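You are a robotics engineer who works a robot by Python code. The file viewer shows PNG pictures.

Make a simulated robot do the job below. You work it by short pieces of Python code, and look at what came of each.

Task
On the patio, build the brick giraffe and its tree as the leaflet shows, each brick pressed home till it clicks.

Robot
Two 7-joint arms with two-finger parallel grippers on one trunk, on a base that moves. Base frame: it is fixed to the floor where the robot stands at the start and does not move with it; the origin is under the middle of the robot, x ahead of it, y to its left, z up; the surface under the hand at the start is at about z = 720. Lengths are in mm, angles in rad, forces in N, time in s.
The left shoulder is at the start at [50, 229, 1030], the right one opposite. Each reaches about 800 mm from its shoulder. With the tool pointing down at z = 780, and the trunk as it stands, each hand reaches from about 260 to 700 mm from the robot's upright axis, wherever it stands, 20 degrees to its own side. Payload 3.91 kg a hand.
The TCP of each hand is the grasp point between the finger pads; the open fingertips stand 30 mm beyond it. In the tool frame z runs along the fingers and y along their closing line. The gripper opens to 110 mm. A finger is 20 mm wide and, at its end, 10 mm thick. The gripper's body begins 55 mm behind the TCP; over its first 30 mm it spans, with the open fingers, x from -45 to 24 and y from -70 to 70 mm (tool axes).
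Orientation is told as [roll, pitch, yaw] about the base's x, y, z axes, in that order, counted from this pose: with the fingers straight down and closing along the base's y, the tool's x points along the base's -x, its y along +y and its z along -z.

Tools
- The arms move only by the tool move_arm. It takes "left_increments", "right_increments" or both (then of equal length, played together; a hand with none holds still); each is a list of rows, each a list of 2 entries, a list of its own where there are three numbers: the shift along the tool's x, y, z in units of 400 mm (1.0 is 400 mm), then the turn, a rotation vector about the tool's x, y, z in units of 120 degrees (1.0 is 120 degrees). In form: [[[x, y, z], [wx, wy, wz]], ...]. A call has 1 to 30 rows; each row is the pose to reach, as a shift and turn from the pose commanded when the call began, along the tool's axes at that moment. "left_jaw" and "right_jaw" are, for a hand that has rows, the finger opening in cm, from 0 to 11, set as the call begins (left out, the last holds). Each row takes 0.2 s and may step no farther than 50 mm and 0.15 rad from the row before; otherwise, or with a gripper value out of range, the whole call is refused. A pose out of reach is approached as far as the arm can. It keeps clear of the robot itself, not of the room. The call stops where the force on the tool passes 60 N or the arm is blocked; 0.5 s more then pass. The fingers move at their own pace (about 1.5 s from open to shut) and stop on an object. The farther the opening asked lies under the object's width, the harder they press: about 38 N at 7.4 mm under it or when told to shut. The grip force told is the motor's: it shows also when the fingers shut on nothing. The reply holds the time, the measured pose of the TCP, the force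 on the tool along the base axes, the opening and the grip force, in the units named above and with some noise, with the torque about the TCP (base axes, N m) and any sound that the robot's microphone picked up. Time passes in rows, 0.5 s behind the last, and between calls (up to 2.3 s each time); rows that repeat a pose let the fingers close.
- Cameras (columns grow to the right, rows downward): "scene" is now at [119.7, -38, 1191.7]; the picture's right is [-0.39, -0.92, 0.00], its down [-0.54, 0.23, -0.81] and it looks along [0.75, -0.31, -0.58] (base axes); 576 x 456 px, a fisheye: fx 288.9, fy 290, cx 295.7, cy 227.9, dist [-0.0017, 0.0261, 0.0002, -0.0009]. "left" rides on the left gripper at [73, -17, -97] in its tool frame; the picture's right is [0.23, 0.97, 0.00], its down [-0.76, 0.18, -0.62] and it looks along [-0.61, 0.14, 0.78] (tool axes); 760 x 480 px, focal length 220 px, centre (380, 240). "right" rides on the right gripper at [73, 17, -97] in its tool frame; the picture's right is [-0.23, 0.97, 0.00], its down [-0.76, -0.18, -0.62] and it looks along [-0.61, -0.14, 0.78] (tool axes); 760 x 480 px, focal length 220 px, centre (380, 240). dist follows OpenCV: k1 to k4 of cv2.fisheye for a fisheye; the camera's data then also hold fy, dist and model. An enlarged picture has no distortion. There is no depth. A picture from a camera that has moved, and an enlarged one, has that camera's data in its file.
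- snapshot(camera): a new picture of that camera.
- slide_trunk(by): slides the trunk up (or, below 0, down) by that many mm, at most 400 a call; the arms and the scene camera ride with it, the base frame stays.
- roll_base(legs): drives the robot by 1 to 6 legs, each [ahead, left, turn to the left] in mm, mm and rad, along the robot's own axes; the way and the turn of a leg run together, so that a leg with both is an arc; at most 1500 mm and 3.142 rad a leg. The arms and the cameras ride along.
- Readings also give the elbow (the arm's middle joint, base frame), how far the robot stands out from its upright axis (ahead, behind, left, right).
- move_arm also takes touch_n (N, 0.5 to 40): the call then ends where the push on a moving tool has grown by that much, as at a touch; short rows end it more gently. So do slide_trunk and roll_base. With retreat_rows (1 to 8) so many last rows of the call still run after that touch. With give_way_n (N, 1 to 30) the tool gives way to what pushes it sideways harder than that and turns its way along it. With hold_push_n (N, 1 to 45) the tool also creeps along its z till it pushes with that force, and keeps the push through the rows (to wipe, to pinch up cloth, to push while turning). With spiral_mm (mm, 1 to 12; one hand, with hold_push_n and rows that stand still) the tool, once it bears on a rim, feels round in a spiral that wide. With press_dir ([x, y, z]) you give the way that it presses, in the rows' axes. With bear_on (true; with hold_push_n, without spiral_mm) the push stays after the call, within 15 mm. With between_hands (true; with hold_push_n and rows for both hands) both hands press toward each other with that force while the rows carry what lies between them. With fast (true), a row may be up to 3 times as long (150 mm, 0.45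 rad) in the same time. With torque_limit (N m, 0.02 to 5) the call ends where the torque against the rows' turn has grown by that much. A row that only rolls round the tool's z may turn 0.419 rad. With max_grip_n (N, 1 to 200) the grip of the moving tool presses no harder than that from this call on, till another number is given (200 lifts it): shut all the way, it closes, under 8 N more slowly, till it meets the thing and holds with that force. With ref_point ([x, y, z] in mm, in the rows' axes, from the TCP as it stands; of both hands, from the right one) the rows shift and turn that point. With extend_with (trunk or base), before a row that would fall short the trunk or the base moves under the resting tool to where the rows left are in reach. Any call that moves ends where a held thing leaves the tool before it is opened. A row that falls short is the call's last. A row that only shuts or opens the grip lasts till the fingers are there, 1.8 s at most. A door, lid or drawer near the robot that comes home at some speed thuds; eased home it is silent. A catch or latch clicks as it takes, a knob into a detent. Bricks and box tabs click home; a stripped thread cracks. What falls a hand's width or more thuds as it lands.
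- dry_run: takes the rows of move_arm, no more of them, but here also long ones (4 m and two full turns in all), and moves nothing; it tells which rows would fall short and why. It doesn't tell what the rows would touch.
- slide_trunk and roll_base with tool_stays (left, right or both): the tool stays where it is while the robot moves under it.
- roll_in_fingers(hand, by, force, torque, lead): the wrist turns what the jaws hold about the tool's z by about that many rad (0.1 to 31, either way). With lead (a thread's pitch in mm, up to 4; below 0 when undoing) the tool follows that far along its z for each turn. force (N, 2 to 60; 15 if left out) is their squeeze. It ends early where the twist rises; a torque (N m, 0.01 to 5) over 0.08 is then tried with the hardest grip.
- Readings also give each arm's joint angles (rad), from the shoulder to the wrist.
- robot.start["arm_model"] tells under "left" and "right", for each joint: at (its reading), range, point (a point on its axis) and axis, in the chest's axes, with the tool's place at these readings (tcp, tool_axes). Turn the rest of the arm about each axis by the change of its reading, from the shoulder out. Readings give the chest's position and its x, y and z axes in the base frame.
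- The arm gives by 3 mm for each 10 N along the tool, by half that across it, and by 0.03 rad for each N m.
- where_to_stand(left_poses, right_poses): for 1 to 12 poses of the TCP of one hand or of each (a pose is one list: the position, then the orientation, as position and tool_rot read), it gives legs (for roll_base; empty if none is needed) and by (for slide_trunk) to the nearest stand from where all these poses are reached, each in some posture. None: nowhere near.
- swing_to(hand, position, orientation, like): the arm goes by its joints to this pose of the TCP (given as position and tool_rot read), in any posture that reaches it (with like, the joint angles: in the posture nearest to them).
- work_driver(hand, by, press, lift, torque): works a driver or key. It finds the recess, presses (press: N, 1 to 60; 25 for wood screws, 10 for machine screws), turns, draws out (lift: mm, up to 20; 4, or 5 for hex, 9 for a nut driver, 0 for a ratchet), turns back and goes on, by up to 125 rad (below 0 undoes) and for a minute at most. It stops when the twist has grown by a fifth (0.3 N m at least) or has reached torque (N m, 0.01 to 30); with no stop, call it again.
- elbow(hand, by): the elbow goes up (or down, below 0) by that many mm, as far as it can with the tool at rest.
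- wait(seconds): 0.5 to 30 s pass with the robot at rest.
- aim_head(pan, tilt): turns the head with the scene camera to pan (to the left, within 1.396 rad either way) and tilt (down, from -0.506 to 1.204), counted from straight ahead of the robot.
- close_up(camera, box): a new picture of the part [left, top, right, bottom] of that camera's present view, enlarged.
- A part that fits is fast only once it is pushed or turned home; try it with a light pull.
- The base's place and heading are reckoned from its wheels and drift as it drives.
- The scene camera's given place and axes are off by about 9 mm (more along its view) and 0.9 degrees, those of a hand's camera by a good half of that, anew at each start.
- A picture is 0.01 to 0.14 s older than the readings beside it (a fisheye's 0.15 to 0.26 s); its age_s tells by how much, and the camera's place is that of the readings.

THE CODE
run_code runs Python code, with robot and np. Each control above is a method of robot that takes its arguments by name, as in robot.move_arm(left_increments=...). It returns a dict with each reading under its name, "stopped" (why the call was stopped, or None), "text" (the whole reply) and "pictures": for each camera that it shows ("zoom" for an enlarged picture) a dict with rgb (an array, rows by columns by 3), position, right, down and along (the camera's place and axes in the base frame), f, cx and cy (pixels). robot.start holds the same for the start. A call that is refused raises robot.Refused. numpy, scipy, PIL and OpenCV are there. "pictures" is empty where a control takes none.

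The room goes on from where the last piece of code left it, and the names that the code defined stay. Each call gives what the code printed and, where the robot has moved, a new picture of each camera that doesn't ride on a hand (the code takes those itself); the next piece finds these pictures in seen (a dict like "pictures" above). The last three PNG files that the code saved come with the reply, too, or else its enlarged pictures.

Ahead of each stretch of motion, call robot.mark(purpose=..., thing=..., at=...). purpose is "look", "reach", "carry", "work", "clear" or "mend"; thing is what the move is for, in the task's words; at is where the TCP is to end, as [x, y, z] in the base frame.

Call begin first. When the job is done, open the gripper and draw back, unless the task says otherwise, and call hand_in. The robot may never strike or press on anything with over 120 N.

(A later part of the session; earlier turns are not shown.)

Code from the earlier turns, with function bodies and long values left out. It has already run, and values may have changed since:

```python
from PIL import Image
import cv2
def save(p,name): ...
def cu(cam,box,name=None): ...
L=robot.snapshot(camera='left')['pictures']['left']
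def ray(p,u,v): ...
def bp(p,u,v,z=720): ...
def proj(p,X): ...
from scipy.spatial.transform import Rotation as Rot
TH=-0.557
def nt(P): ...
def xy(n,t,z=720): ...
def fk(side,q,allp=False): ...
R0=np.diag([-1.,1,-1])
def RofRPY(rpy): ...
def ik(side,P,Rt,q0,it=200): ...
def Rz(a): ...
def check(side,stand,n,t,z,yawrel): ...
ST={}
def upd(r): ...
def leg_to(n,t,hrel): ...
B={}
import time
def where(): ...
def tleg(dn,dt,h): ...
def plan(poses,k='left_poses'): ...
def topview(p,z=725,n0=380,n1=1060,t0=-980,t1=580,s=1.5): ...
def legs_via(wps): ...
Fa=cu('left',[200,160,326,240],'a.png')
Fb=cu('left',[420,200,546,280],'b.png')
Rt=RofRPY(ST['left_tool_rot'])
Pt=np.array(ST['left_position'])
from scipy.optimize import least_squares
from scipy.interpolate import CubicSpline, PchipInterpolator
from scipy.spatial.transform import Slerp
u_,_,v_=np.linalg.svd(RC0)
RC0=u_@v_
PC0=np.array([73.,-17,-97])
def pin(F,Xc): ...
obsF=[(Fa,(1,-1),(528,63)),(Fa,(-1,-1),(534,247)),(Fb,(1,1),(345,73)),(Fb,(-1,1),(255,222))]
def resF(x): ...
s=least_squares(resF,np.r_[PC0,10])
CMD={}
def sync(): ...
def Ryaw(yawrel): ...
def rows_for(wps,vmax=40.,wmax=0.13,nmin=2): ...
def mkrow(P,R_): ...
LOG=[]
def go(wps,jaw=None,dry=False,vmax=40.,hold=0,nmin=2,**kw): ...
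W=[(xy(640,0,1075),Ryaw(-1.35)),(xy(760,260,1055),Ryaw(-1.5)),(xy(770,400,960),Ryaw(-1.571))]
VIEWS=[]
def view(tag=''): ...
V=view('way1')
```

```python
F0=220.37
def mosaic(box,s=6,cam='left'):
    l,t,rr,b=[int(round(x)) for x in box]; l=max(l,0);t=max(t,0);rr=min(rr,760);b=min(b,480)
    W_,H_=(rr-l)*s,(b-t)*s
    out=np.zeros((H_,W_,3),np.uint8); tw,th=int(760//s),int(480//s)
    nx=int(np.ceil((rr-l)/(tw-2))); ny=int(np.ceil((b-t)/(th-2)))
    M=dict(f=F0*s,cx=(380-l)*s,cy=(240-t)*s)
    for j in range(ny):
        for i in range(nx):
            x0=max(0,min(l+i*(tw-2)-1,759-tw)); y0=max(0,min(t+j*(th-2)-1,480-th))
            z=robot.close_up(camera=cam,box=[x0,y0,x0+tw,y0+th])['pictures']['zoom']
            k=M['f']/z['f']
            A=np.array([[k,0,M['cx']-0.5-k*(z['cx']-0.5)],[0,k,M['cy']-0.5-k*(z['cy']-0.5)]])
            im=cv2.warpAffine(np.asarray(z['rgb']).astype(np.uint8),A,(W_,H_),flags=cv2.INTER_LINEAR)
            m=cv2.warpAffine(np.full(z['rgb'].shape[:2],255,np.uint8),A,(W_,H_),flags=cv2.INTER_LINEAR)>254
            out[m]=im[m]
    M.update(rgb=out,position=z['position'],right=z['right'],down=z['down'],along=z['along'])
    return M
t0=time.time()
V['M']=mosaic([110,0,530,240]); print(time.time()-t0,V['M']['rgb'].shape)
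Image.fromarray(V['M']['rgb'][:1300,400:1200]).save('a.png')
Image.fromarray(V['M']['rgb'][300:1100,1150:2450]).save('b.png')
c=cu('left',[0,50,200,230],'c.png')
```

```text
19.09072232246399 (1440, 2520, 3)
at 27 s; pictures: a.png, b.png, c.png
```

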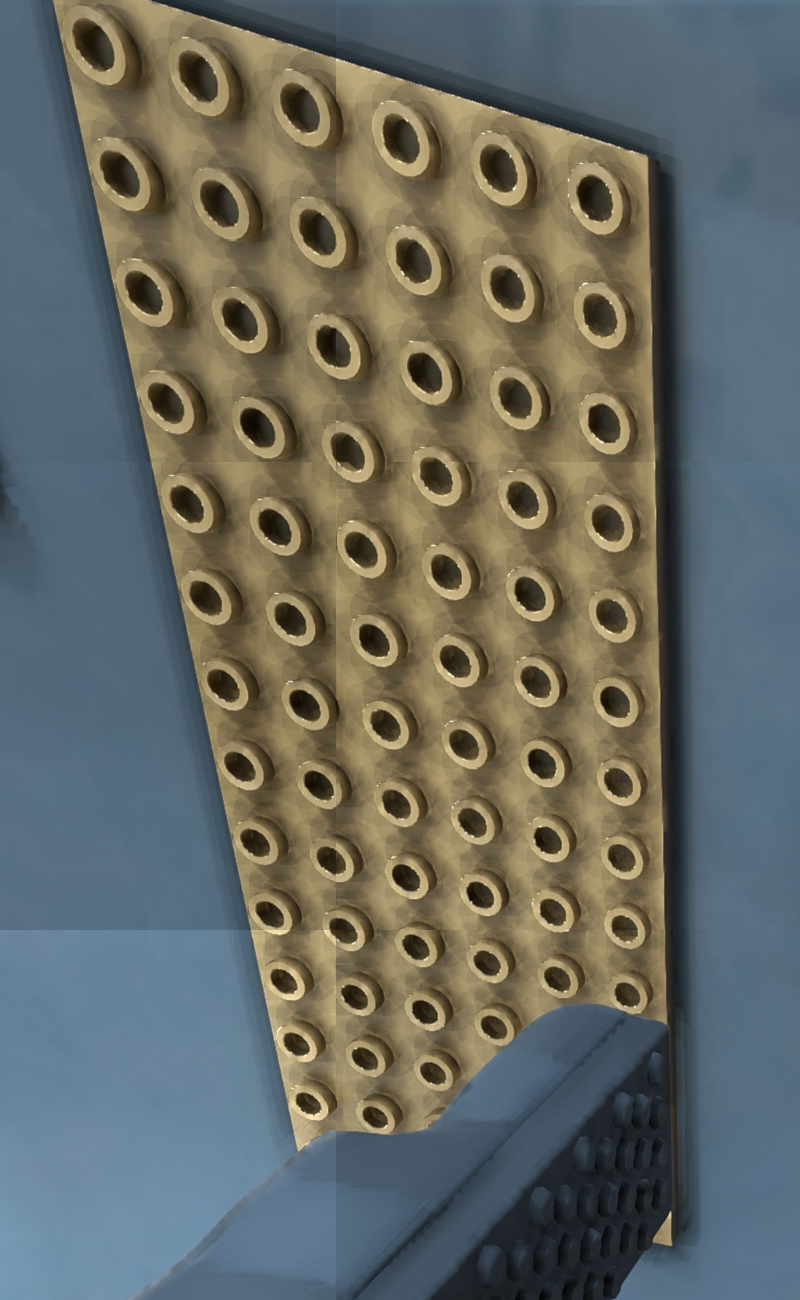

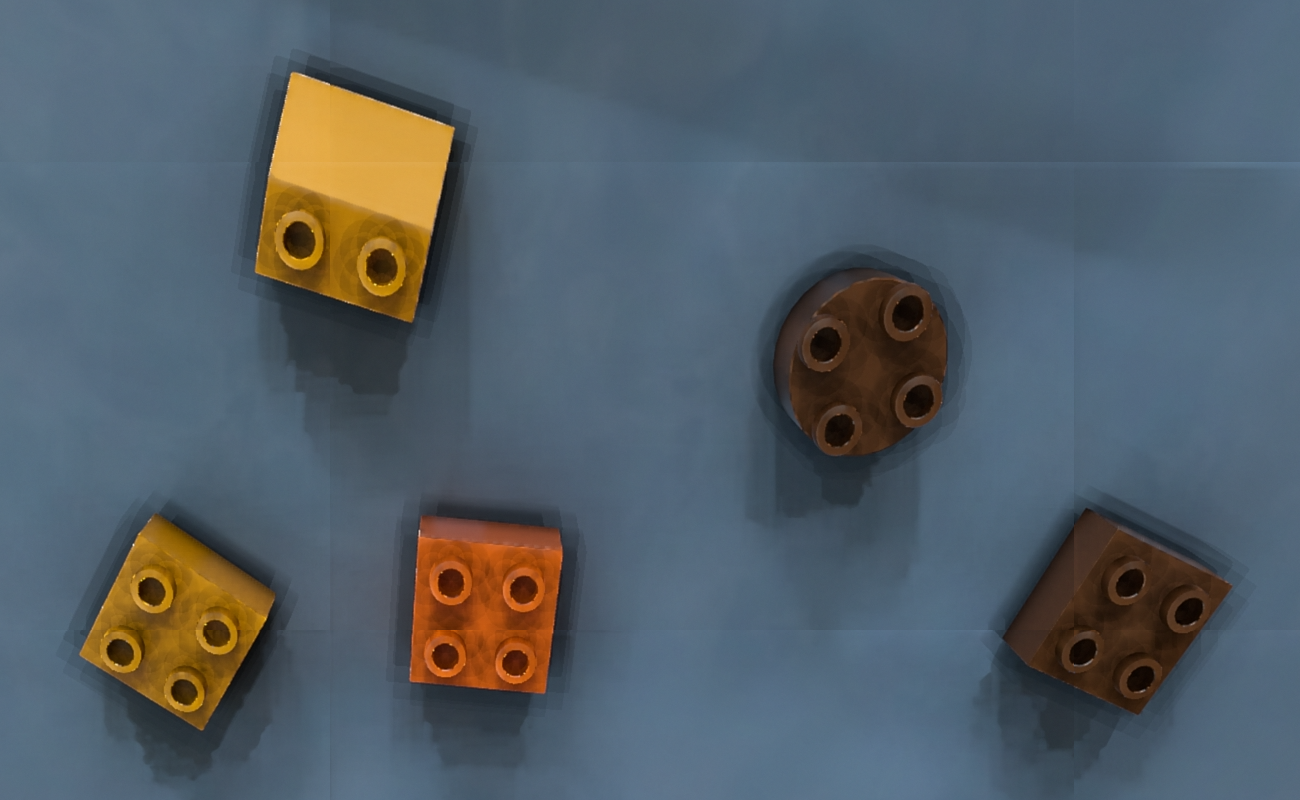

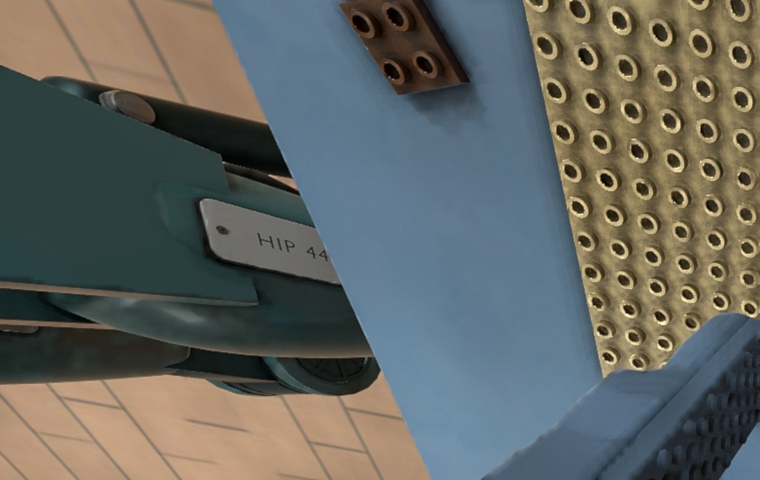

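```python
def T_(R_,p): T=np.eye(4);T[:3,:3]=R_;T[:3,3]=p;return T
def inv(T): return np.linalg.inv(T)
def ap(T,X): X=np.atleast_2d(np.array(X,float)); return X@T[:3,:3].T+T[:3,3]
def v2T(v): return T_(Rot.from_rotvec(v[3:6]).as_matrix(),v[:3])
def T2v(T): return np.r_[T[:3,3],Rot.from_matrix(T[:3,:3]).as_rotvec()]
def grid(nx,ny): return np.array([[(i-(nx-1)/2)*16,(j-(ny-1)/2)*16,0] for i in range(nx) for j in range(ny)])
def logim(M):
    if 'log' not in M: M['log']=np.log(np.asarray(M['rgb']).astype(np.float32).mean(2)+6)
    return M['log']
def patch(M,Tco,c,half=9,res=0.1,img=None):
    g=np.arange(-half,half+res/2,res); gx,gy=np.meshgrid(g,g)
    X=np.stack([gx+c[0],gy+c[1],np.full_like(gx,c[2])],-1).reshape(-1,3)
    uv=(pin(M,ap(Tco,X))-0.5).reshape(len(g),len(g),2).astype(np.float32)
    im=logim(M) if img is None else img
    ok=(uv[...,0]>=0)&(uv[...,1]>=0)&(uv[...,0]<im.shape[1]-1)&(uv[...,1]<im.shape[0]-1)
    return cv2.remap(im,uv[...,0],uv[...,1],cv2.INTER_LINEAR,borderMode=cv2.BORDER_REPLICATE),ok,g
RIN,ROUT=3.05,4.7
ANG=np.linspace(0,2*np.pi,48,endpoint=False)
def find_stud(M,Tco,c,search=3.):
    res=0.1;half=search+5.6
    p,ok,g=patch(M,Tco,c,half,res); p=cv2.GaussianBlur(p,(0,0),1.2)
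    m=int(round(search/res)); c0=len(g)//2
    sc=np.zeros((2*m+1,2*m+1),np.float32); okk=np.ones_like(sc,bool)
    def sl(a,r,im=p):
        dx=int(round(r*np.cos(a)/res));dy=int(round(r*np.sin(a)/res))
        return im[c0+dy-m:c0+dy+m+1,c0+dx-m:c0+dx+m+1]
    for a in ANG:
        sc+=np.clip(sl(a,RIN+0.35)-sl(a,RIN-0.35),-0.1,0.35)+0.5*np.clip(np.abs(sl(a,ROUT-0.3)-sl(a,ROUT+0.3)),0,0.15)
        okk&=sl(a,RIN+0.4,ok)
    sc=cv2.GaussianBlur(sc/len(ANG),(0,0),1.0); sc[~okk]=0
    j,i=np.unravel_index(sc.argmax(),sc.shape)
    w=np.clip(sc-sc.max()*0.9,0,None); jj,ii=np.mgrid[:2*m+1,:2*m+1]; w[(jj-j)**2+(ii-i)**2>36]=0
    if w.sum()<=0: return np.array(c),0.
    d=np.array([(w*ii).sum()/w.sum()-m,(w*jj).sum()/w.sum()-m,0])*res
    return np.array(c)+d,float(sc.max())
def detect(M,Tco,pts,search=3.,thr=0.17):
    idx=[];xn=[];scs=[]
    for k,c in enumerate(pts):
        Xc=ap(Tco,c); 
        if Xc[0,2]<20: continue
        uv=pin(M,Xc)[0]
        if not(0<uv[0]<M['rgb'].shape[1] and 0<uv[1]<M['rgb'].shape[0]): continue
        q,sc=find_stud(M,Tco,c,search)
        if sc>thr:
            Xc=ap(Tco,q)[0]; idx.append(k); xn.append(Xc[:2]/Xc[2]); scs.append(sc)
    return np.array(idx,int),np.array(xn).reshape(-1,2),np.array(scs)
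def pnp(Tco,pts,xn):
    def res(v):
        Xc=ap(Tco@v2T(v),pts); return ((Xc[:,:2]/Xc[:,2:]-xn)*Xc[:,2:]).ravel()
    s=least_squares(res,np.zeros(6),loss='soft_l1',f_scale=0.1,x_scale=[1,1,1,.01,.01,.01]); return Tco@v2T(s.x),s.fun.reshape(-1,2)
# plate frame: origin at the middle of the stud tops, x toward column 13 (-t), y = +n, z up
PG=grid(14,6)
def pstud(c,r): return np.array([(c-6.5)*16,(r-2.5)*16,0])
M=V['M']
uv0=np.array([[98+400,45],[597+400,197],[307+400,1102],[629+400,993]],float)
X0=np.array([pstud(0,0),pstud(0,5),pstud(12,0),pstud(10,5)])
K=np.array([[M['f'],0,M['cx']],[0,M['f'],M['cy']],[0,0,1]])
ok,rv,tv=cv2.solvePnP(X0,uv0,K,None,flags=cv2.SOLVEPNP_IPPE); Tcp=v2T(np.r_[tv.ravel(),rv.ravel()])
print(pin(M,ap(Tcp,X0))-uv0)
ps=[patch(M,Tcp,pstud(c,r),9,0.06,M['rgb'])[0] for c,r in[(0,0),(1,3),(3,5),(8,2)]]
for sr in (3,1.5):
    idx,xn,scs=detect(M,Tcp,PG,sr); Tcp,e=pnp(Tcp,PG[idx],xn); print(len(idx),np.median(np.linalg.norm(e,axis=1)),np.linalg.norm(e,axis=1).max(),scs.min(),scs.mean())
V['plate']=(PG[idx],xn,Tcp)
Twc=T_(np.array([M['right'],M['down'],M['along']]).T,M['position'])
Twp=Twc@Tcp; print(nt(Twp[:3,3]),Rot.from_matrix(Twp[:3,:3]).as_euler('xyz')-np.array([0,0,TH]))
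# mean radial profile
pp=np.mean([patch(M,Tcp,PG[k],7,0.05)[0] for k in idx],0); g=np.arange(-7,7.01,0.05); rr_=np.hypot(*np.meshgrid(g,g))
print([(round(x,1),round(float(pp[np.abs(rr_-x)<.05].mean()),2)) for x in np.arange(2.4,5.6,.2)])
Image.fromarray(np.hstack([patch(M,Tcp,pstud(c,r),9,0.06,M['rgb'])[0] for c,r in[(0,0),(1,3),(3,5),(8,2)]])).save('a.png')
```

```text
[[ 10.39  -9.58]
 [ -7.78   8.56]
 [ -6.    11.38]
 [  4.78 -10.8 ]]
31 1.5238319158401246 5.773322505746131 0.18173915147781372 0.3215476692684235
35 1.3791256040336985 2.695173889240736 0.1730772852897644 0.32377538297857555
[591.25 368.99 713.95] [-0.66 -0.01 -1.56]
[(np.float64(2.4), 4.31), (np.float64(2.6), 4.39), (np.float64(2.8), 4.47), (np.float64(3.0), 4.55), (np.float64(3.2), 4.62), (np.float64(3.4), 4.66), (np.float64(3.6), 4.7), (np.float64(3.8), 4.72), (np.float64(4.0), 4.74), (np.float64(4.2), 4.74), (np.float64(4.4), 4.73), (np.float64(4.6), 4.71), (np.float64(4.8), 4.7), (np.float64(5.0), 4.68), (np.float64(5.2), 4.65), (np.float64(5.4), 4.63)]
at 27 s; pictures: a.png
```

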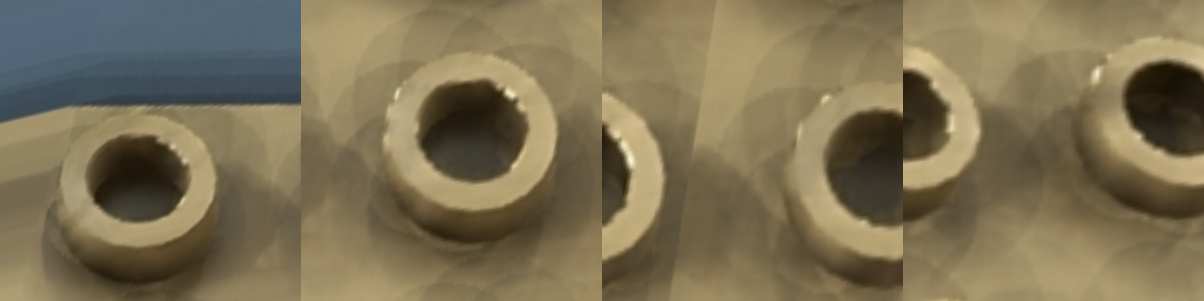

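```python
X0=np.array([pstud(0,0),pstud(0,5),pstud(12,0),pstud(9,5)])
ok,rv,tv=cv2.solvePnP(X0,uv0,K,None,flags=cv2.SOLVEPNP_SQPNP); Tcp=v2T(np.r_[tv.ravel(),rv.ravel()])
print(pin(M,ap(Tcp,X0))-uv0)
for sr in (3,1.5):
    idx,xn,scs=detect(M,Tcp,PG,sr); Tcp,e=pnp(Tcp,PG[idx],xn); print(len(idx),np.median(np.linalg.norm(e,axis=1)),np.linalg.norm(e,axis=1).max(),scs.min(),scs.mean())
V['plate']=(PG[idx],xn,Tcp)
np.set_printoptions(precision=4,suppress=True)
Twp=Twc@Tcp; print(nt(Twp[:3,3]),Rot.from_matrix(Twp[:3,:3]).as_euler('xyz')-np.array([0,0,TH]))
pp=np.mean([patch(M,Tcp,PG[k],7,0.05)[0] for k in idx],0)
print([(round(float(x),1),round(float(pp[np.abs(rr_-x)<.05].mean()),2)) for x in np.arange(2.4,5.6,.2)])
Image.fromarray(np.hstack([patch(M,Tcp,pstud(c,r),9,0.06,M['rgb'])[0] for c,r in[(0,0),(1,3),(3,5),(8,2)]])).save('a.png')
# heights of plate corners below the stud tops
def bpT(M,Tco,uv,z):
    Toc=inv(Tco); d=Toc[:3,:3]@np.array([(uv[0]-M['cx'])/M['f'],(uv[1]-M['cy'])/M['f'],1]); o=Toc[:3,3]; return o+d*(z-o[2])/d[2]
for z in (-4,-4.6,-5,-8,-9,-10,-12): print(z,bpT(M,Tcp,(1048,155),z),bpT(M,Tcp,(1072,1245),z),bpT(M,Tcp,(1059,158),z))
```

```text
[[-0.22 -0.58]
 [ 0.77  0.43]
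 [ 0.76  0.57]
 [-1.22 -0.51]]
71 0.0323379784750508 3.326044185434873 0.17698492109775543 0.4121589308053675
69 0.03226137914109562 0.10194919342309723 0.41047370433807373 0.4188894992289336
[601.5307 369.5025 740.3027] [ 0.0036 -0.0014 -1.5739]
[(2.4, 3.9), (2.6, 3.96), (2.8, 4.23), (3.0, 4.72), (3.2, 5.04), (3.4, 5.1), (3.6, 5.09), (3.8, 5.08), (4.0, 5.08), (4.2, 5.08), (4.4, 5.07), (4.6, 4.95), (4.8, 4.73), (5.0, 4.66), (5.2, 4.64), (5.4, 4.62)]
-4 [-111.8948   47.7882   -4.    ] [111.2661  47.906   -4.    ] [-111.9514   49.6436   -4.    ]
-4.6 [-111.9086   47.5889   -4.6   ] [111.6725  47.7069  -4.6   ] [-111.9653   49.4478   -4.6   ]
-5 [-111.9178   47.456    -5.    ] [111.9434  47.5742  -5.    ] [-111.9745   49.3173   -5.    ]
-8 [-111.9867   46.4595   -8.    ] [113.9753  46.5788  -8.    ] [-112.0439   48.3382   -8.    ]
-9 [-112.0097   46.1274   -9.    ] [114.6526  46.247   -9.    ] [-112.0671   48.0119   -9.    ]
-10 [-112.0326   45.7952  -10.    ] [115.3298  45.9152 -10.    ] [-112.0902   47.6855  -10.    ]
-12 [-112.0786   45.1308  -12.    ] [116.6844  45.2516 -12.    ] [-112.1365   47.0328  -12.    ]
at 27 s; pictures: a.png
```

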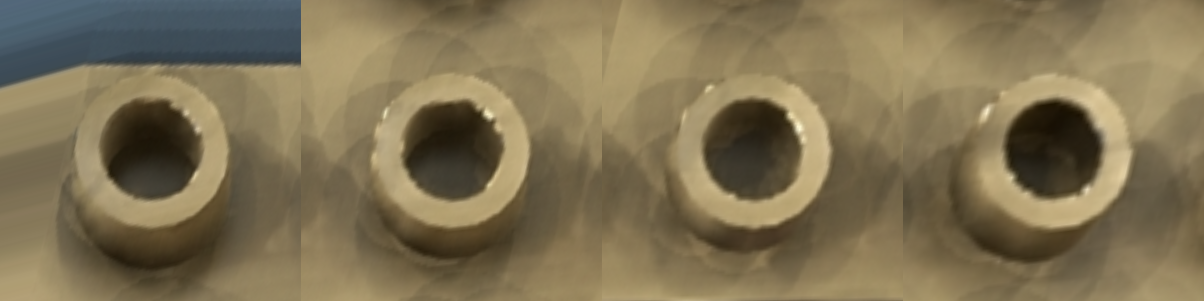

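```python
RIN,ROUT=2.92,4.68
def scoremap(M,Tco,c,half,res=0.15):
    p,ok,g=patch(M,Tco,c,half+5.6,res); p=cv2.GaussianBlur(p,(0,0),0.9)
    m=int(half/res); c0=len(g)//2; sc=np.zeros((2*m+1,2*m+1),np.float32)
    def sl(a,r):
        dx=int(round(r*np.cos(a)/res));dy=int(round(r*np.sin(a)/res)); return p[c0+dy-m:c0+dy+m+1,c0+dx-m:c0+dx+m+1]
    for a in ANG: sc+=np.clip(sl(a,RIN+0.4)-sl(a,RIN-0.4),-0.1,0.35)+0.5*np.clip(np.abs(sl(a,ROUT-0.3)-sl(a,ROUT+0.3)),0,0.15)
    return cv2.GaussianBlur(sc/len(ANG),(0,0),1.5),m,res
def search_brick(M,Tcw,c,pts,rad=20,yaws=None):
    """c: rough centre of stud tops in frame w (z = plane). returns x,y,yaw,score"""
    ext=np.linalg.norm(pts,axis=1).max(); sc,m,res=scoremap(M,Tcw,c,rad+ext+1)
    k=int(rad/res); best=(-1,)
    for yw in (np.arange(-np.pi/2,np.pi/2,0.02) if yaws is None else yaws):
        tot=0
        for q in pts@Rz(yw).T:
            dx=int(round(q[0]/res));dy=int(round(q[1]/res)); tot=tot+sc[m+dy-k:m+dy+k+1,m+dx-k:m+dx+k+1]
        j,i=np.unravel_index(tot.argmax(),tot.shape)
        if tot[j,i]/len(pts)>best[0]: best=(tot[j,i]/len(pts),c[0]+(i-k)*res,c[1]+(j-k)*res,yw)
    return best[1],best[2],best[3],best[0]
def fit_flat(M,Tcw,x,y,z,yw,pts,freez=False,thr=0.17,search=1.5):
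    v=np.array([x,y,z,yw])
    for it in range(2):
        idx,xn,scs=detect(M,Tcw@T_(Rz(v[3]),v[:3]),pts,search,thr)
        if len(idx)<2: return None
        def res(u):
            Xc=ap(Tcw@T_(Rz(u[3]),[u[0],u[1],u[2] if freez else z]),pts[idx]); return np.r_[((Xc[:,:2]/Xc[:,2:]-xn)*Xc[:,2:]).ravel(),(u[2]-z)*1e-3]
        s=least_squares(res,v,loss='soft_l1',f_scale=0.1); v=s.x
    return dict(v=v,n=len(idx),err=float(np.abs(s.fun).max()),sc=float(scs.min()),idx=idx,xn=xn)
G22=grid(2,2)
TWP0=T_(Rz(TH-np.pi/2),xy(591,373,730))
def nt2p(n,t): return np.array([373-t,n-591])
MAP={}
for nm,pts,yws in [('y_a',G22,None),('o1',G22,None),('r1',G22,None),('b1',G22,None),('slope',grid(1,2),None),('blue',grid(4,2),None)]:
    c=np.r_[nt2p(*B[nm][:2]),14.]
    x,y,yw,sc=search_brick(M,Tcp,c,pts,18,np.arange(-np.pi/4,np.pi/4,0.02) if pts is G22 else None)
    f=fit_flat(M,Tcp,x,y,14.,yw,pts,True); MAP[nm]=f['v']; print(nm,f['v'],f['n'],round(f['err'],3),round(f['sc'],2))
x,y,yw,sc=search_brick(M,Tcp,np.r_[nt2p(486,412),3.],G22,18,np.arange(-np.pi/4,np.pi/4,0.02)); f=fit_flat(M,Tcp,x,y,3.,yw,G22,True); print('bp',f); MAP['bp']=f['v']
```

```text
y_a [  6.6411 108.8323  12.3926  -0.3647] 4 0.025 0.42
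o1 [-14.199  176.8277  12.6967   0.1473] 4 0.011 0.42
r1 [-79.687  240.4414  12.9807   0.5704] 4 0.025 0.41
b1 [-46.5678 318.3581  12.7433  -0.148 ] 4 0.042 0.41
slope [-74.4667 133.8521  12.5188  -0.0316] 2 0.001 0.42
blue [ 73.398  219.5443  12.811    1.0305] 8 0.033 0.41
bp {'v': array([ -41.4469, -102.1399,    0.4042,    0.3785]), 'n': 4, 'err': 0.04561811776058442, 'sc': 0.41045820713043213, 'idx': array([0, 1, 2, 3]), 'xn': array([[-1.1101, -0.8217],
       [-1.0515, -0.8335],
       [-1.0577, -0.7408],
       [-1.0014, -0.7521]])}
at 27 s; pictures: none, as the robot has not moved
```

```python
X=T_(RC0,[63.7,-17.4,-84.2])
def Ttool(v=None):
    if v is None: return T_(RofRPY(ST['left_tool_rot']),ST['left_position'])
    return T_(RofRPY(v['rpy']),v['P'])
TWP=Ttool(V)@X@Tcp
print(nt(TWP[:3,3]),Rot.from_matrix(TWP[:3,:3]).as_euler('xyz')-np.array([0,0,TH]))
def level(T):
    return T_(Rz(np.arctan2(T[1,0]-T[0,1],T[0,0]+T[1,1])),T[:3,3])
def yawof(T): return np.arctan2(T[1,0]-T[0,1],T[0,0]+T[1,1])
b=MAP['b1']; Pb=ap(TWP,b[:3])[0]; print(nt(Pb))
yb=yawof(TWP)+b[3]
Rg=RofRPY([0,0,yb])
Ph=Pb+np.array([0,0,75.])
go([(Ph,Rg)],dry=True)
r=go([(Ph+xy(-35,-5,45),Rg),(Ph,Rg)],jaw=56)
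V2=view('b1 hover'); save(V2['full'],'L.png')
print(RofRPY(V2['rpy']).T@(V2['full']['position']-V2['P']))
```

```text
[600.3048 361.3848 728.6888] [ 0.0031 -0.0036 -1.5753]
[918.8274 406.5731 742.2609]
8 rows: every row is in reach
base [153.6 216.5] -1.253 chest z 1175.2 | tcp [919.8 406.2 814.2] rot [-0.006, 0.0, -2.279] yawrel -1.722 elbow [ 639.1  411.2 1113.3] q [2.086, 1.937, -2.429, 0.731, 1.731, -1.196, -1.632] w 56.5 F [-0.1, 0.0, -0.5] grip 0.1 stopped None
   err [ 0.6 -0.8 -3.1] []
[ 71.9 -18.1 -99. ]
at 29 s; pictures: scene, L.png
```

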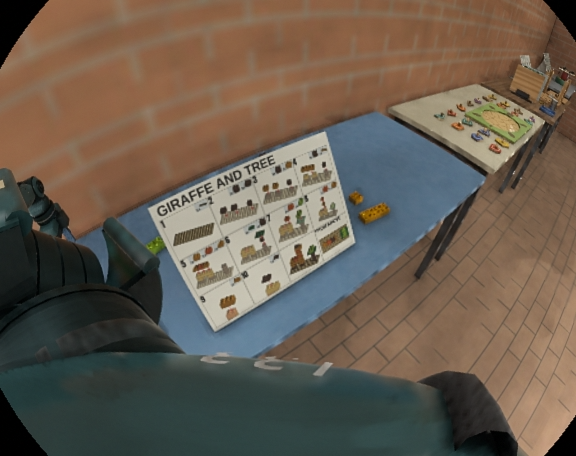

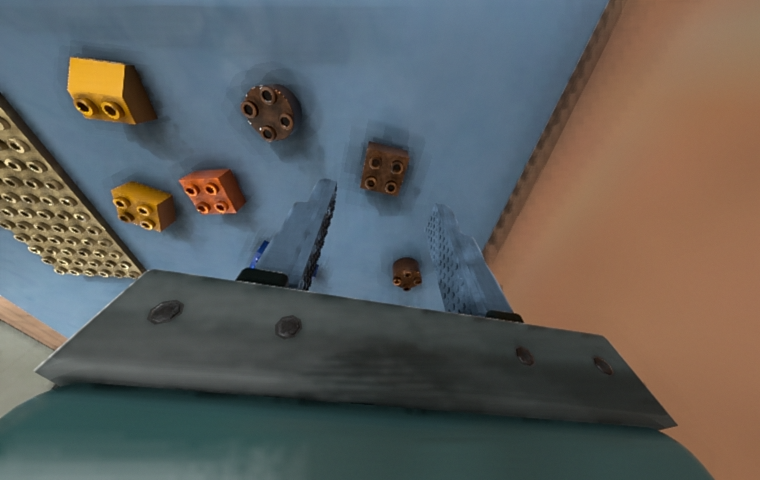

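```python
V2['M']=M2=mosaic([60,60,470,300])
SH={'y_a':G22,'o1':G22,'r1':G22,'b1':G22,'slope':grid(1,2)}
ALL=np.vstack([ap(T_(Rz(MAP[k][3]),np.r_[MAP[k][:2],12.8]),SH[k]) for k in SH]+[PG])
Tc2=inv(Ttool(V2)@X)@TWP
for sr in (6,2,1.5):
    pts=ALL[:18] if sr>2 else ALL
    idx,xn,scs=detect(M2,Tc2,pts,sr,0.3); Tc2,e=pnp(Tc2,pts[idx],xn); print(len(idx),np.median(np.linalg.norm(e,axis=1)),np.linalg.norm(e,axis=1).max())
V2['plate']=(pts[idx],xn,Tc2)
def givenT(v): p=v['full']; R_=np.array([p['right'],p['down'],p['along']]).T; u_,_,v_=np.linalg.svd(R_); return T_(u_@v_,p['position'])@inv(T_(RC0,PC0))
np.set_printoptions(precision=4,suppress=True)
for nm,fn in (('reading',Ttool),('given cam',givenT),('cmd',lambda v:T_(v['cmdR'],v['cmdP']))):
    for v in (V,V2):
        T=fn(v)@X@v['plate'][2]; print(nm,nt(T[:3,3]),Rot.from_matrix(T[:3,:3]).as_euler('xyz')-np.array([0,0,TH]))
Fc=cu('left',[275,165,401,245],'a.png');Fd=cu('left',[380,190,506,270],'b.png')
```

```text
18 0.043158461443643145 0.0828378457749538
38 0.04154379001252635 0.2101996428692738
38 0.04205999546162999 0.20671393849937514
reading [600.3048 361.3848 728.6888] [ 0.0031 -0.0036 -1.5753]
reading [600.8104 362.524  726.1217] [ 0.0027 -0.0011 -1.5771]
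given cam [601.125  360.1572 727.5164] [ 0.0036 -0.0014 -1.5739]
given cam [600.2052 360.98   727.4912] [ 0.0052 -0.0025 -1.576 ]
cmd [599.8996 360.2556 728.6872] [ 0.0051  0.0004 -1.5773]
cmd [600.3361 363.1793 727.3318] [ 0.0086 -0.002  -1.5784]
at 29 s; pictures: a.png, b.png
```

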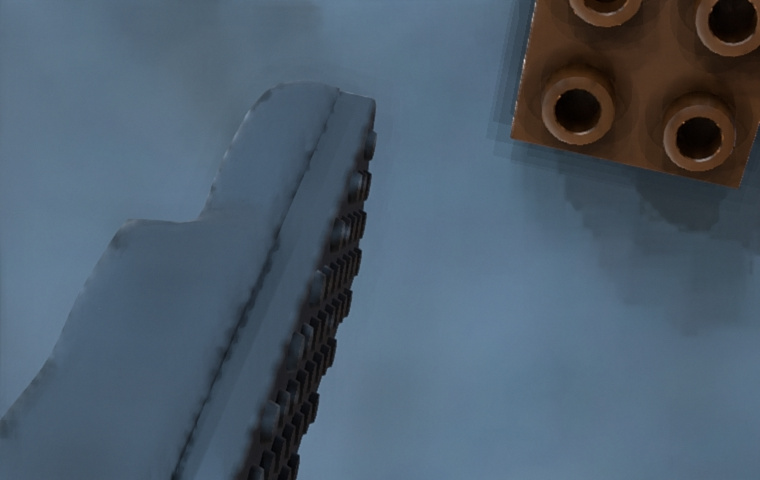

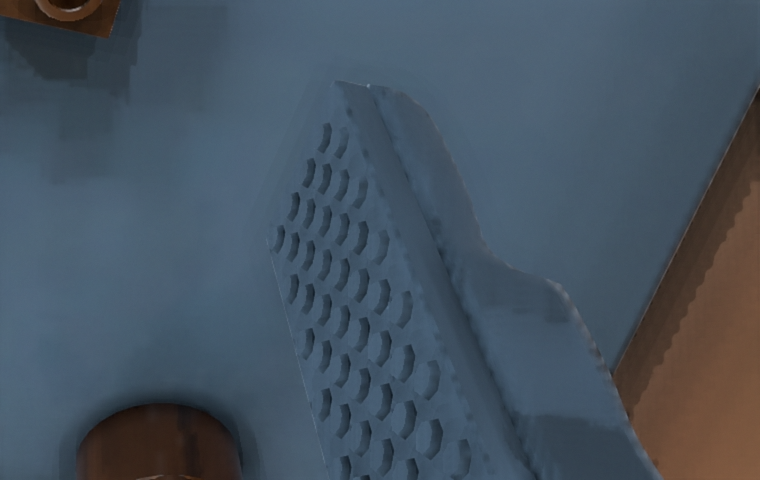

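```python
obsF=[(Fa,(1,-1),(528,63),110.2),(Fa,(-1,-1),(534,247),110.2),(Fb,(1,1),(345,73),110.2),(Fb,(-1,1),(255,222),110.2),
      (Fc,(1,-1),(375,99),56.5),(Fd,(1,1),(336,81),56.5),(Fd,(-1,1),(268,240),56.5)]
def resF(x,fixd=None):
    out=[]; RC=Rot.from_rotvec(x[5:8]).as_matrix()@RC0
    for F,(sx,sy),uv,w in obsF:
        Xx=np.array([[sx*x[3],sy*(w/2+(x[4] if fixd is None else fixd)),30]])
        out+=list(pin(F,(Xx-x[:3])@RC)[0]-uv)
    return np.r_[out,(x[5:7]-[0.0035,0.0015]*np.array([0,0]))/0.002,x[7]/0.005,x[4]*0.01]
for fd in (None,0,0.5,0.8):
    s=least_squares(resF,np.r_[PC0,10,0,0,0,0],args=(fd,)); print(fd,s.x,np.abs(s.fun).max())
Tt=inv(X@Tc2)  # tool in plate frame
print('tool in plate',Tt[:3,3],'brick',MAP['b1'])
print('brick in tool',ap(X@Tc2,np.r_[MAP['b1'][:2],12.8]), Rot.from_matrix(Tt[:3,:3]@R0).as_euler('xyz'))
```

```text
None [ 65.1179 -17.7044 -86.6992   9.8009   1.2055   0.0038  -0.0001  -0.0066] 3.958682899084323
0 [ 63.5474 -17.237  -83.8124   9.5694   0.       0.0042  -0.0004  -0.006 ] 6.567705975145088
0.5 [ 64.1983 -17.4295 -85.0083   9.6654  -0.       0.004   -0.0003  -0.0062] 4.392482727567199
0.8 [ 64.5892 -17.5459 -85.7268   9.723   -0.       0.0039  -0.0002  -0.0064] 4.2061437886986255
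tool in plate [-45.6373 318.9163  87.2733] brick [-46.5678 318.3581  12.7433  -0.148 ]
brick in tool [[ 0.7875 -0.0301 74.4771]] [-0.0088  0.0007 -0.1449]
at 29 s; pictures: none, as the robot has not moved
```

```python
X=T_(Rot.from_rotvec([0.0039,-0.0002,-0.0065]).as_matrix()@RC0,[65.0,-17.7,-86.5])
def Tcmd(): return T_(CMD['R'],CMD['P'])
def want(Tcw,pos,yaw):
    """commanded pose (base frame) that puts the tool at pos/yaw of the vision frame w"""
    T=Tcmd()@X@Tcw@T_(Rz(yaw)@R0,pos); return T[:3,3],T[:3,:3]
def jaw(w,**kw):
    r=upd(robot.move_arm(left_increments=[[[0,0,0],[0,0,0]]],left_jaw=w/10,**kw)); LOG.append(r['text']); where()
    print('   ',[e for e in r['text'].split('head pan, tilt')[1].split('\n')[1:] if not e.startswith('stops so far')]); return r
print(Rot.from_matrix(inv(X@Tc2)[:3,:3]@R0).as_euler('xyz'),inv(X@Tc2)[:3,3])
b=MAP['b1']; G=want(Tc2,[b[0],b[1],-10.9+7.5+30],b[3]); print(nt(G[0]))
go([G],dry=True)
r=go([G],vmax=25)
V3=view('b1 at'); V3['M']=M3=mosaic([230,90,480,290])
Tc3=inv(Ttool(V3)@X)@Ttool(V2)@X@Tc2
for sr in (4,1.5):
    idx,xn,scs=detect(M3,Tc3,ALL[8:16],sr,0.3); Tc3n,e=pnp(Tc3,ALL[8:16][idx],xn) if len(idx)>4 else (Tc3,None); print(len(idx))
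f=fit_flat(M3,inv(X)@T_(R0,[0,0,0]),0,0,-13.8,0,G22,True,search=4); print(f)
Image.fromarray(M3['rgb']).resize((750,600)).save('a.png')
```

```text
[-0.0049  0.0009 -0.1514] [-44.2279 318.9074  85.0264]
[918.5572 408.8201 758.8289]
3 rows: every row is in reach
base [153.6 216.5] -1.253 chest z 1177.1 | tcp [917.4 409.3 756.5] rot [0.003, -0.005, -2.277] yawrel -1.72 elbow [ 636.7  373.9 1053.7] q [2.658, 2.04, -2.58, 0.469, 1.358, -1.216, -1.775] w 56.5 F [0.1, 0.8, 0.6] grip 0.1 stopped None
   err [-0.7  1.  -2.3] []
5
5
{'v': array([ -0.1,   1.5, -13.4,   0. ]), 'n': 4, 'err': 0.013685663349378221, 'sc': 0.41613852977752686, 'idx': array([0, 1, 2, 3]), 'xn': array([[-0. , -0.1],
       [ 0.1, -0.1],
       [-0. , -0. ],
       [ 0.1, -0. ]])}
at 30 s; pictures: scene, a.png
```

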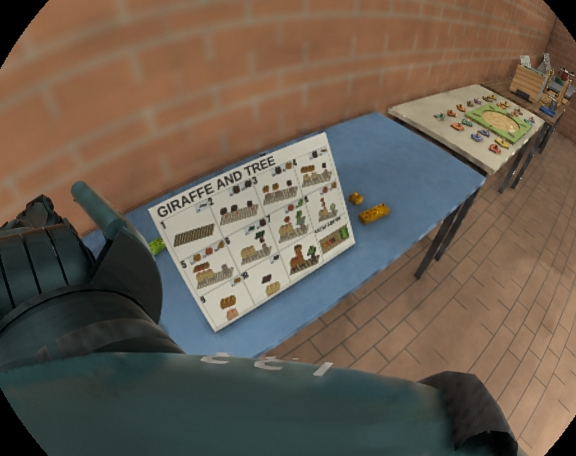

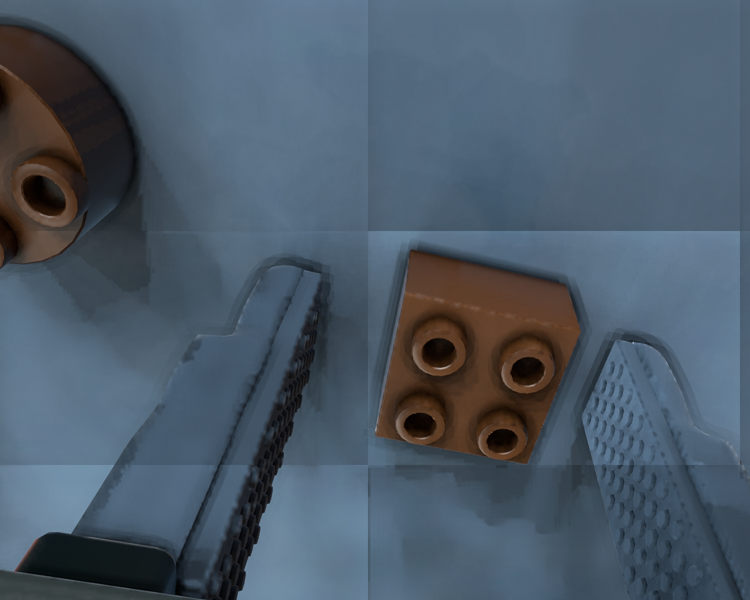

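```python
r=jaw(0)
TB=inv(X)@T_(R0,[0,0,0])   # frame h: tool frame turned z-up (x away from the camera), in camera coordinates
np.set_printoptions(precision=3,suppress=True)
Mh=mosaic([320,150,444,228+40])
f=fit_flat(Mh,TB,0,0,-13.4,0,G22,True,search=3); print(f['v'],f['n'],f['err'])
Th,e=pnp(TB@T_(Rz(f['v'][3]),f['v'][:3]),G22[f['idx']],f['xn']); print(T2v(inv(TB)@Th),e)
save(Mh,'a.png')
TWP=level(givenT(V2)@X@Tc2); print(nt(TWP[:3,3]),yawof(TWP)-TH)
Rp=RofRPY([0,0,yawof(TWP)])
tgt=ap(TWP,[(5.5-6.5)*16,0,0])[0]; print(nt(tgt))
W=[(CMD['P']+[0,0,50],CMD['R']),((CMD['P']+tgt)/2+[0,0,75],Rp),(tgt+[0,0,-4.5+37.1+35],Rp)]
go(W,dry=True)
```

```text
base [153.6 216.5] -1.253 chest z 1177.1 | tcp [917.5 409.5 756.8] rot [0.003, -0.003, -2.277] yawrel -1.72 elbow [ 636.9  377.3 1054.9] q [2.656, 2.04, -2.58, 0.469, 1.356, -1.216, -1.773] w 30.6 F [0.3, -0.5, -0.8] grip 37.8 stopped None
    []
[  0.136  -0.295 -13.515   0.002] 4 0.045278874579701485
[  0.212  -0.269 -13.637  -0.008  -0.007  -0.001] [[-0.005  0.003]
 [ 0.006 -0.004]
 [ 0.006 -0.002]
 [-0.007  0.003]]
[600.16  360.359 730.956] -1.569446500005172
[600.138 376.359 730.956]
12 rows: every row is in reach
at 31 s; pictures: scene, a.png
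```

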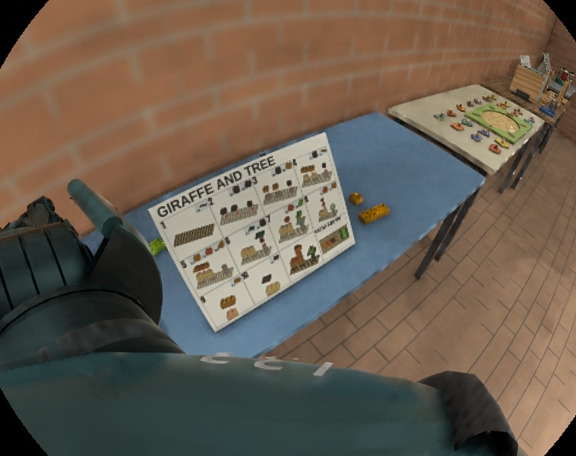

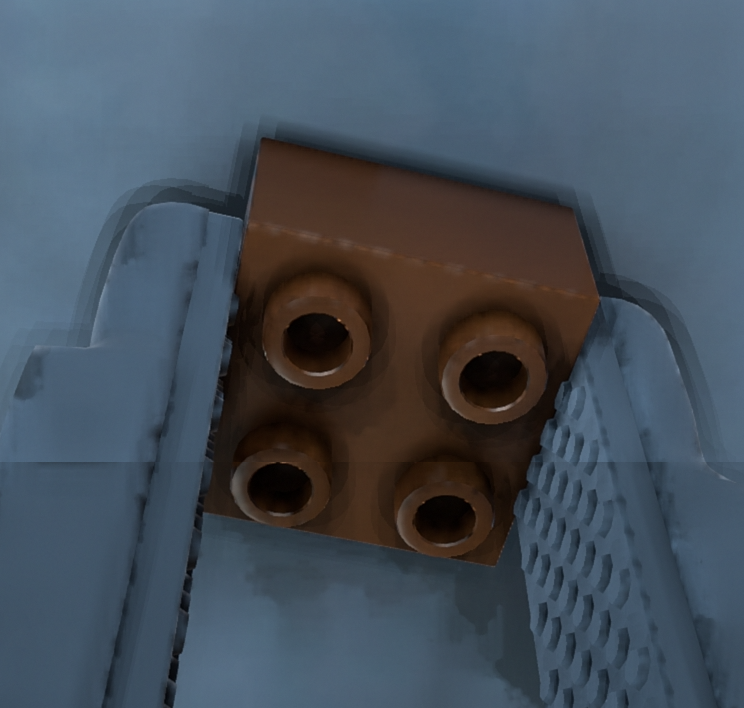

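```python
def fl(P): return [float(v) for v in P]
robot.mark(purpose='carry',thing='brown 2x2 brick (front leg)',at=fl(tgt+[0,0,-4.5+37.1]))
W=[(CMD['P']+xy(-6,0,45),CMD['R']),((CMD['P']+tgt)/2+[0,0,75],Rp),(tgt+xy(12,0,37.1+40),Rp),(tgt+[0,0,37.1+12],Rp)]
r=go(W)
def locate_plate(M,Tguess,pts=PG,first=6):
    T=Tguess
    # coarse: common shift of many studs
    idx,xn,scs=detect(M,T,pts,first,0.33)
    T,e=pnp(T,pts[idx],xn)
    idx,xn,scs=detect(M,T,pts,1.5,0.3); T,e=pnp(T,pts[idx],xn)
    k=np.linalg.norm(e,axis=1)<0.3; T,e=pnp(T,pts[idx][k],xn[k])
    return T,int(k.sum()),float(np.median(np.linalg.norm(e,axis=1)))
V4=view('place1'); V4['M']=M4=mosaic([200,0,580,310],s=4)
Tc4,n_,e_=locate_plate(M4,inv(givenT(V4)@X)@TWP); print(n_,e_)
f=fit_flat(M4,TB,0,0,-13.5,0,G22,True,search=3); print(f['v'],f['n'],f['err'])
np.set_printoptions(precision=3,suppress=True)
Tb=inv(Tc4)@TB@T_(Rz(f['v'][3]),f['v'][:3]); print('brick in plate',T2v(Tb))
for nm,fn in (('reading',Ttool),('given cam',givenT),('cmd',lambda v:T_(v['cmdR'],v['cmdP']))):
    T=fn(V4)@X@Tc4; print(nm,nt(T[:3,3]),Rot.from_matrix(T[:3,:3]).as_euler('xyz')-np.array([0,0,TH]))
Image.fromarray(M4['rgb']).resize((950,775)).save('a.png')
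```

```text
base [153.6 216.5] -1.253 chest z 1175.7 | tcp [599.4 376.4 777.8] rot [0.0, 0.003, -2.131] yawrel -1.574 elbow [ 511.7  524.6 1214. ] q [1.335, 2.443, -2.442, 2.142, 1.035, -0.642, -0.438] w 30.6 F [-0.2, 0.0, -0.9] grip 38.2 stopped None
   err [-0.6  0.4 -2.3] []
50 0.04426090233209347
[  0.1  -0.3 -13.6   0. ] 4 0.06373112764588182
brick in plate [-15.86   -0.867  33.497  -0.002   0.006  -0.003]
reading [600.056 360.411 730.772] [ 0.002 -0.003 -1.571]
given cam [600.007 360.58  730.145] [ 0.    -0.003 -1.571]
cmd [600.83  360.253 733.076] [ 0.002 -0.006 -1.567]
at 34 s; pictures: scene, a.png
```

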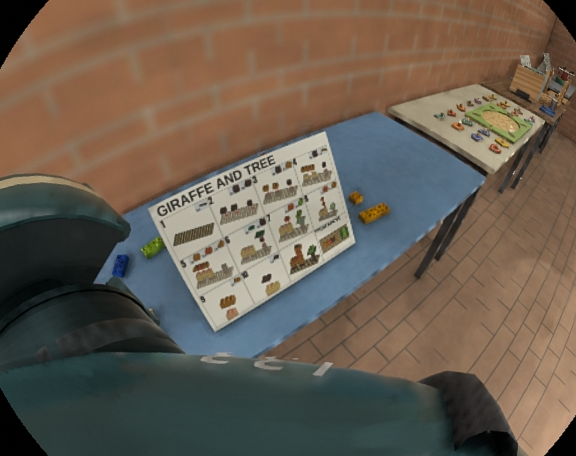

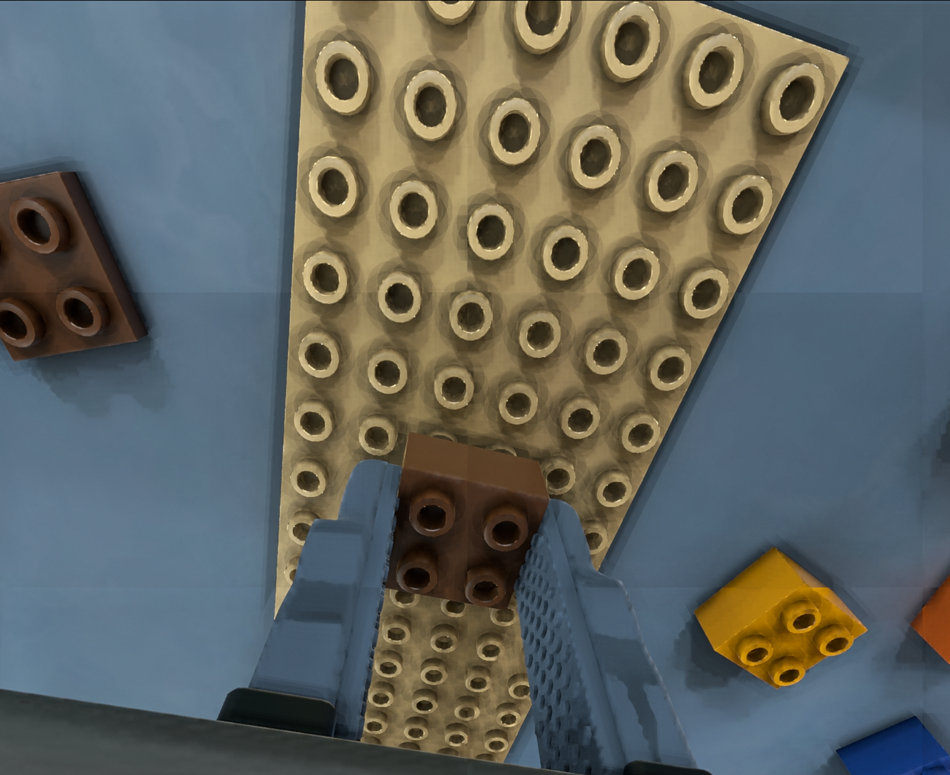

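```python
def want_brick(Tcw,Tcb,pos,yaw):
    """commanded pose that brings the held brick (pose Tcb in camera) to pos/yaw of frame w"""
    Ttb=X@Tcb
    T=Tcmd()@X@Tcw@T_(Rz(yaw),pos)@inv(Ttb); return T[:3,3],T[:3,:3]
Tcb=TB@T_(Rz(f['v'][3]),f['v'][:3])
r=go([want_brick(Tc4,Tcb,[-16,0,19.2+4.5+1.5],0)])
V5=view('place1b'); V5['M']=M5=mosaic([200,0,580,310],s=4)
Tc5,n_,e_=locate_plate(M5,inv(givenT(V5)@X)@givenT(V4)@X@Tc4,first=3); print(n_,e_)
f=fit_flat(M5,TB,0,0,-13.5,0,G22,True,search=3)
np.set_printoptions(precision=3,suppress=True);print(f['v'],f['n'],f['err'])
Tb=inv(Tc5)@TB@T_(Rz(f['v'][3]),f['v'][:3]); print('brick in plate',T2v(Tb))
```

```text
base [153.6 216.5] -1.253 chest z 1180.0 | tcp [601.3 376.4 771.2] rot [0.002, -0.01, -2.13] yawrel -1.573 elbow [ 529.9  515.6 1216.8] q [1.321, 2.386, -2.484, 2.11, 1.007, -0.565, -0.38] w 30.6 F [-0.6, -0.2, 0.2] grip 37.9 stopped None
   err [ 0.2 -0.3 -0.6] []
50 0.03733158971926995
[  0.066  -0.315 -13.575  -0.   ] 4 0.06319722587224898
brick in plate [-15.463  -0.058  26.714   0.     -0.006  -0.003]
at 35 s; pictures: scene, 332_zoom.png, 333_zoom.png, 334_zoom.png
```

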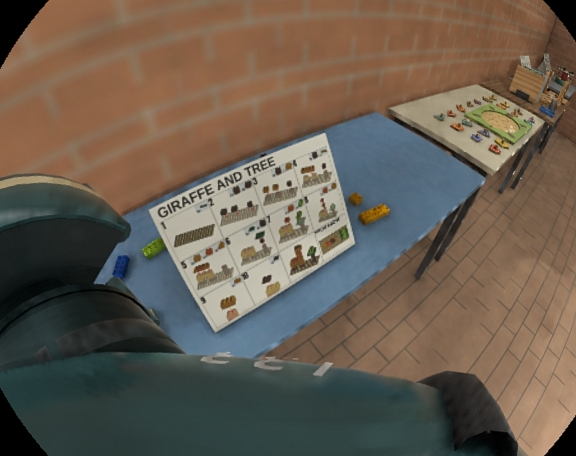

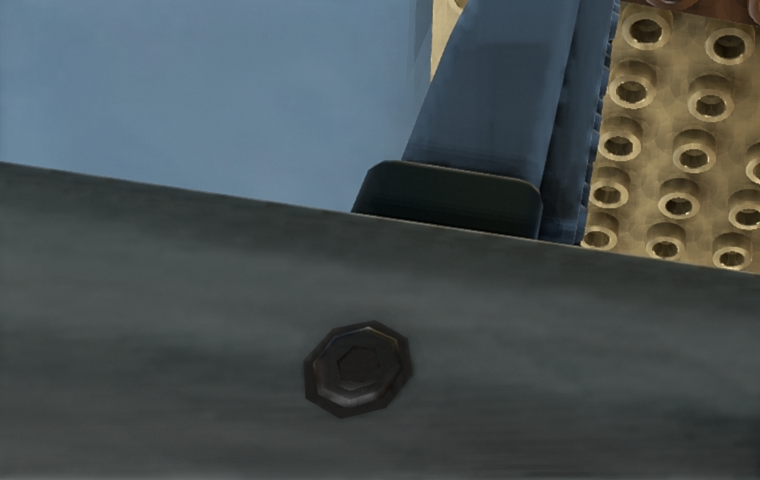

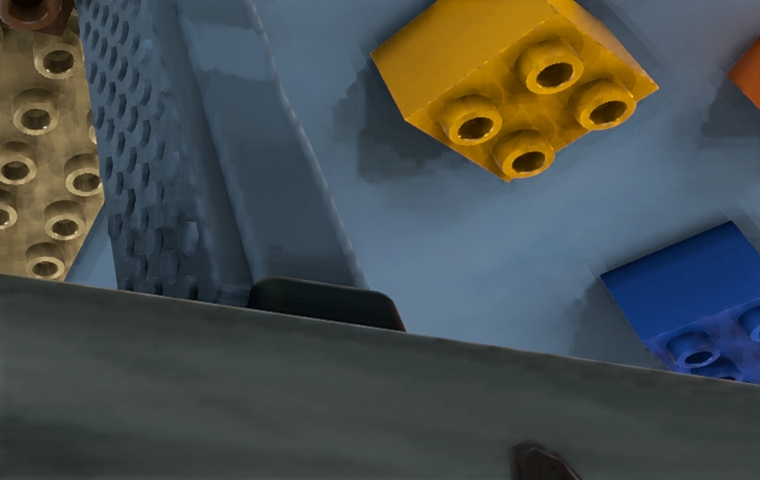

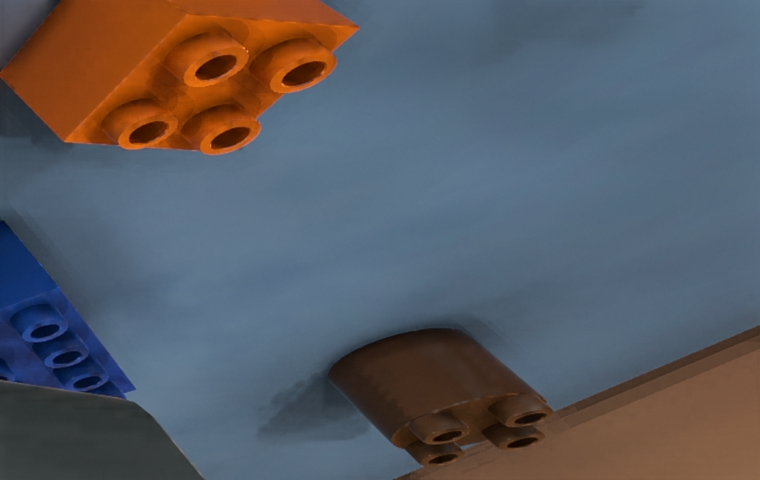

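```python
robot.mark(purpose='work',thing='brown 2x2 brick (front leg)',at=fl(tgt+[0,0,-4.5+37.1]))
def tail(r): return [e for e in r['text'].split('head pan, tilt')[1].split('\n')[1:] if not e.startswith('stops so far')]
def press(Pw,Rw,force=20,n=8,**kw):
    row=mkrow(Pw,Rw); t0=ST['time_s']
    r=upd(robot.move_arm(left_increments=[row]*n,hold_push_n=force,**kw)); LOG.append(r['text']); where(); print('   ',round(ST['time_s']-t0,1),'s',tail(r),'torque',ST['left_torque']); return r
Tcb=TB@T_(Rz(f['v'][3]),f['v'][:3])
Pw,_=want_brick(Tc5,Tcb,[-16,0,19.2+4.5+1.5],0)
r=press(Pw,CMD['R'])
print(r['text'])
V6=view('pressed'); V6['M']=M6=mosaic([200,0,580,310],s=4)
Tc6,n_,e_=locate_plate(M6,inv(givenT(V6)@X)@givenT(V5)@X@Tc5,first=4); print(n_,e_)
f=fit_flat(M6,TB,0,0,-13.5,0,G22,True,search=3)
np.set_printoptions(precision=3,suppress=True);print(f['v'],f['n'],f['err'])
Tb=inv(Tc6)@TB@T_(Rz(f['v'][3]),f['v'][:3]); print('brick in plate',T2v(Tb))
Image.fromarray(M6['rgb'][500:1100,450:1100]).save('a.png')
```

```text
base [153.559 216.503] -1.253 chest z 1180.0 | tcp [599.917 377.503 762.3  ] rot [0.003, -0.008, -2.128] yawrel -1.571 elbow [ 528.919  517.42  1211.2  ] q [1.351, 2.372, -2.515, 2.089, 0.984, -0.564, -0.363] w 30.6 F [1.3, 0.5, 22.9] grip 37.6 stopped None
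    1.7 s ['heard: click'] torque [0.12, -0.02, 0.04]
time_s: 36.6
left_position: [708.8, 3.3, 762.3]
left_tool_rot: [0.003, -0.008, -2.128]
left_force: [1.3, 0.5, 22.9]
left_mean force: [1.04, 0.7, 17.39]
left_torque: [0.12, -0.02, 0.04]
left_gripper_width: 30.6
left_finger_force: 37.6
left_joint angles: [1.351, 2.372, -2.515, 2.089, 0.984, -0.564, -0.363]
left_elbow: [722.5, 159.6, 1211.2]
right_position: [-291.4, -90.3, 1072.6]
right_tool_rot: [0.004, 0.0, -1.807]
right_force: [0.5, -0.4, -0.7]
right_mean force: [0.09, 0.14, 0.07]
right_torque: [0.03, -0.04, 0.03]
right_gripper_width: 110.1
right_finger_force: 0.1
right_joint angles: [0.525, 1.915, -0.482, 1.974, 1.871, -1.518, 0.229]
right_elbow: [-271.5, 210.0, 1273.7]
left joints allow a turn about the tool's z of: [5.061, -3.491]
trunk travel left (down, up): [-398.0, 105.0]
robot x, y, heading: [244.8, 102.6, -1.81]
stands out: [359.0, 295.0, 536.0, 589.0]
chest position: [243.0, 104.4, 1180.0]
chest axes: [[-0.2323, -0.9727, 0.0001], [0.9727, -0.2323, 0.0016], [-0.0015, 0.0004, 1.0]]
head pan, tilt: [0.6, 0.848]
heard: click
stops so far: 3
44 0.0430297635378946
[ -0.013  -0.327 -13.434   0.   ] 4 0.054194133302021295
brick in plate [-16.217  -0.086  19.548   0.003  -0.003  -0.001]
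at 37 s; pictures: scene, a.png
```

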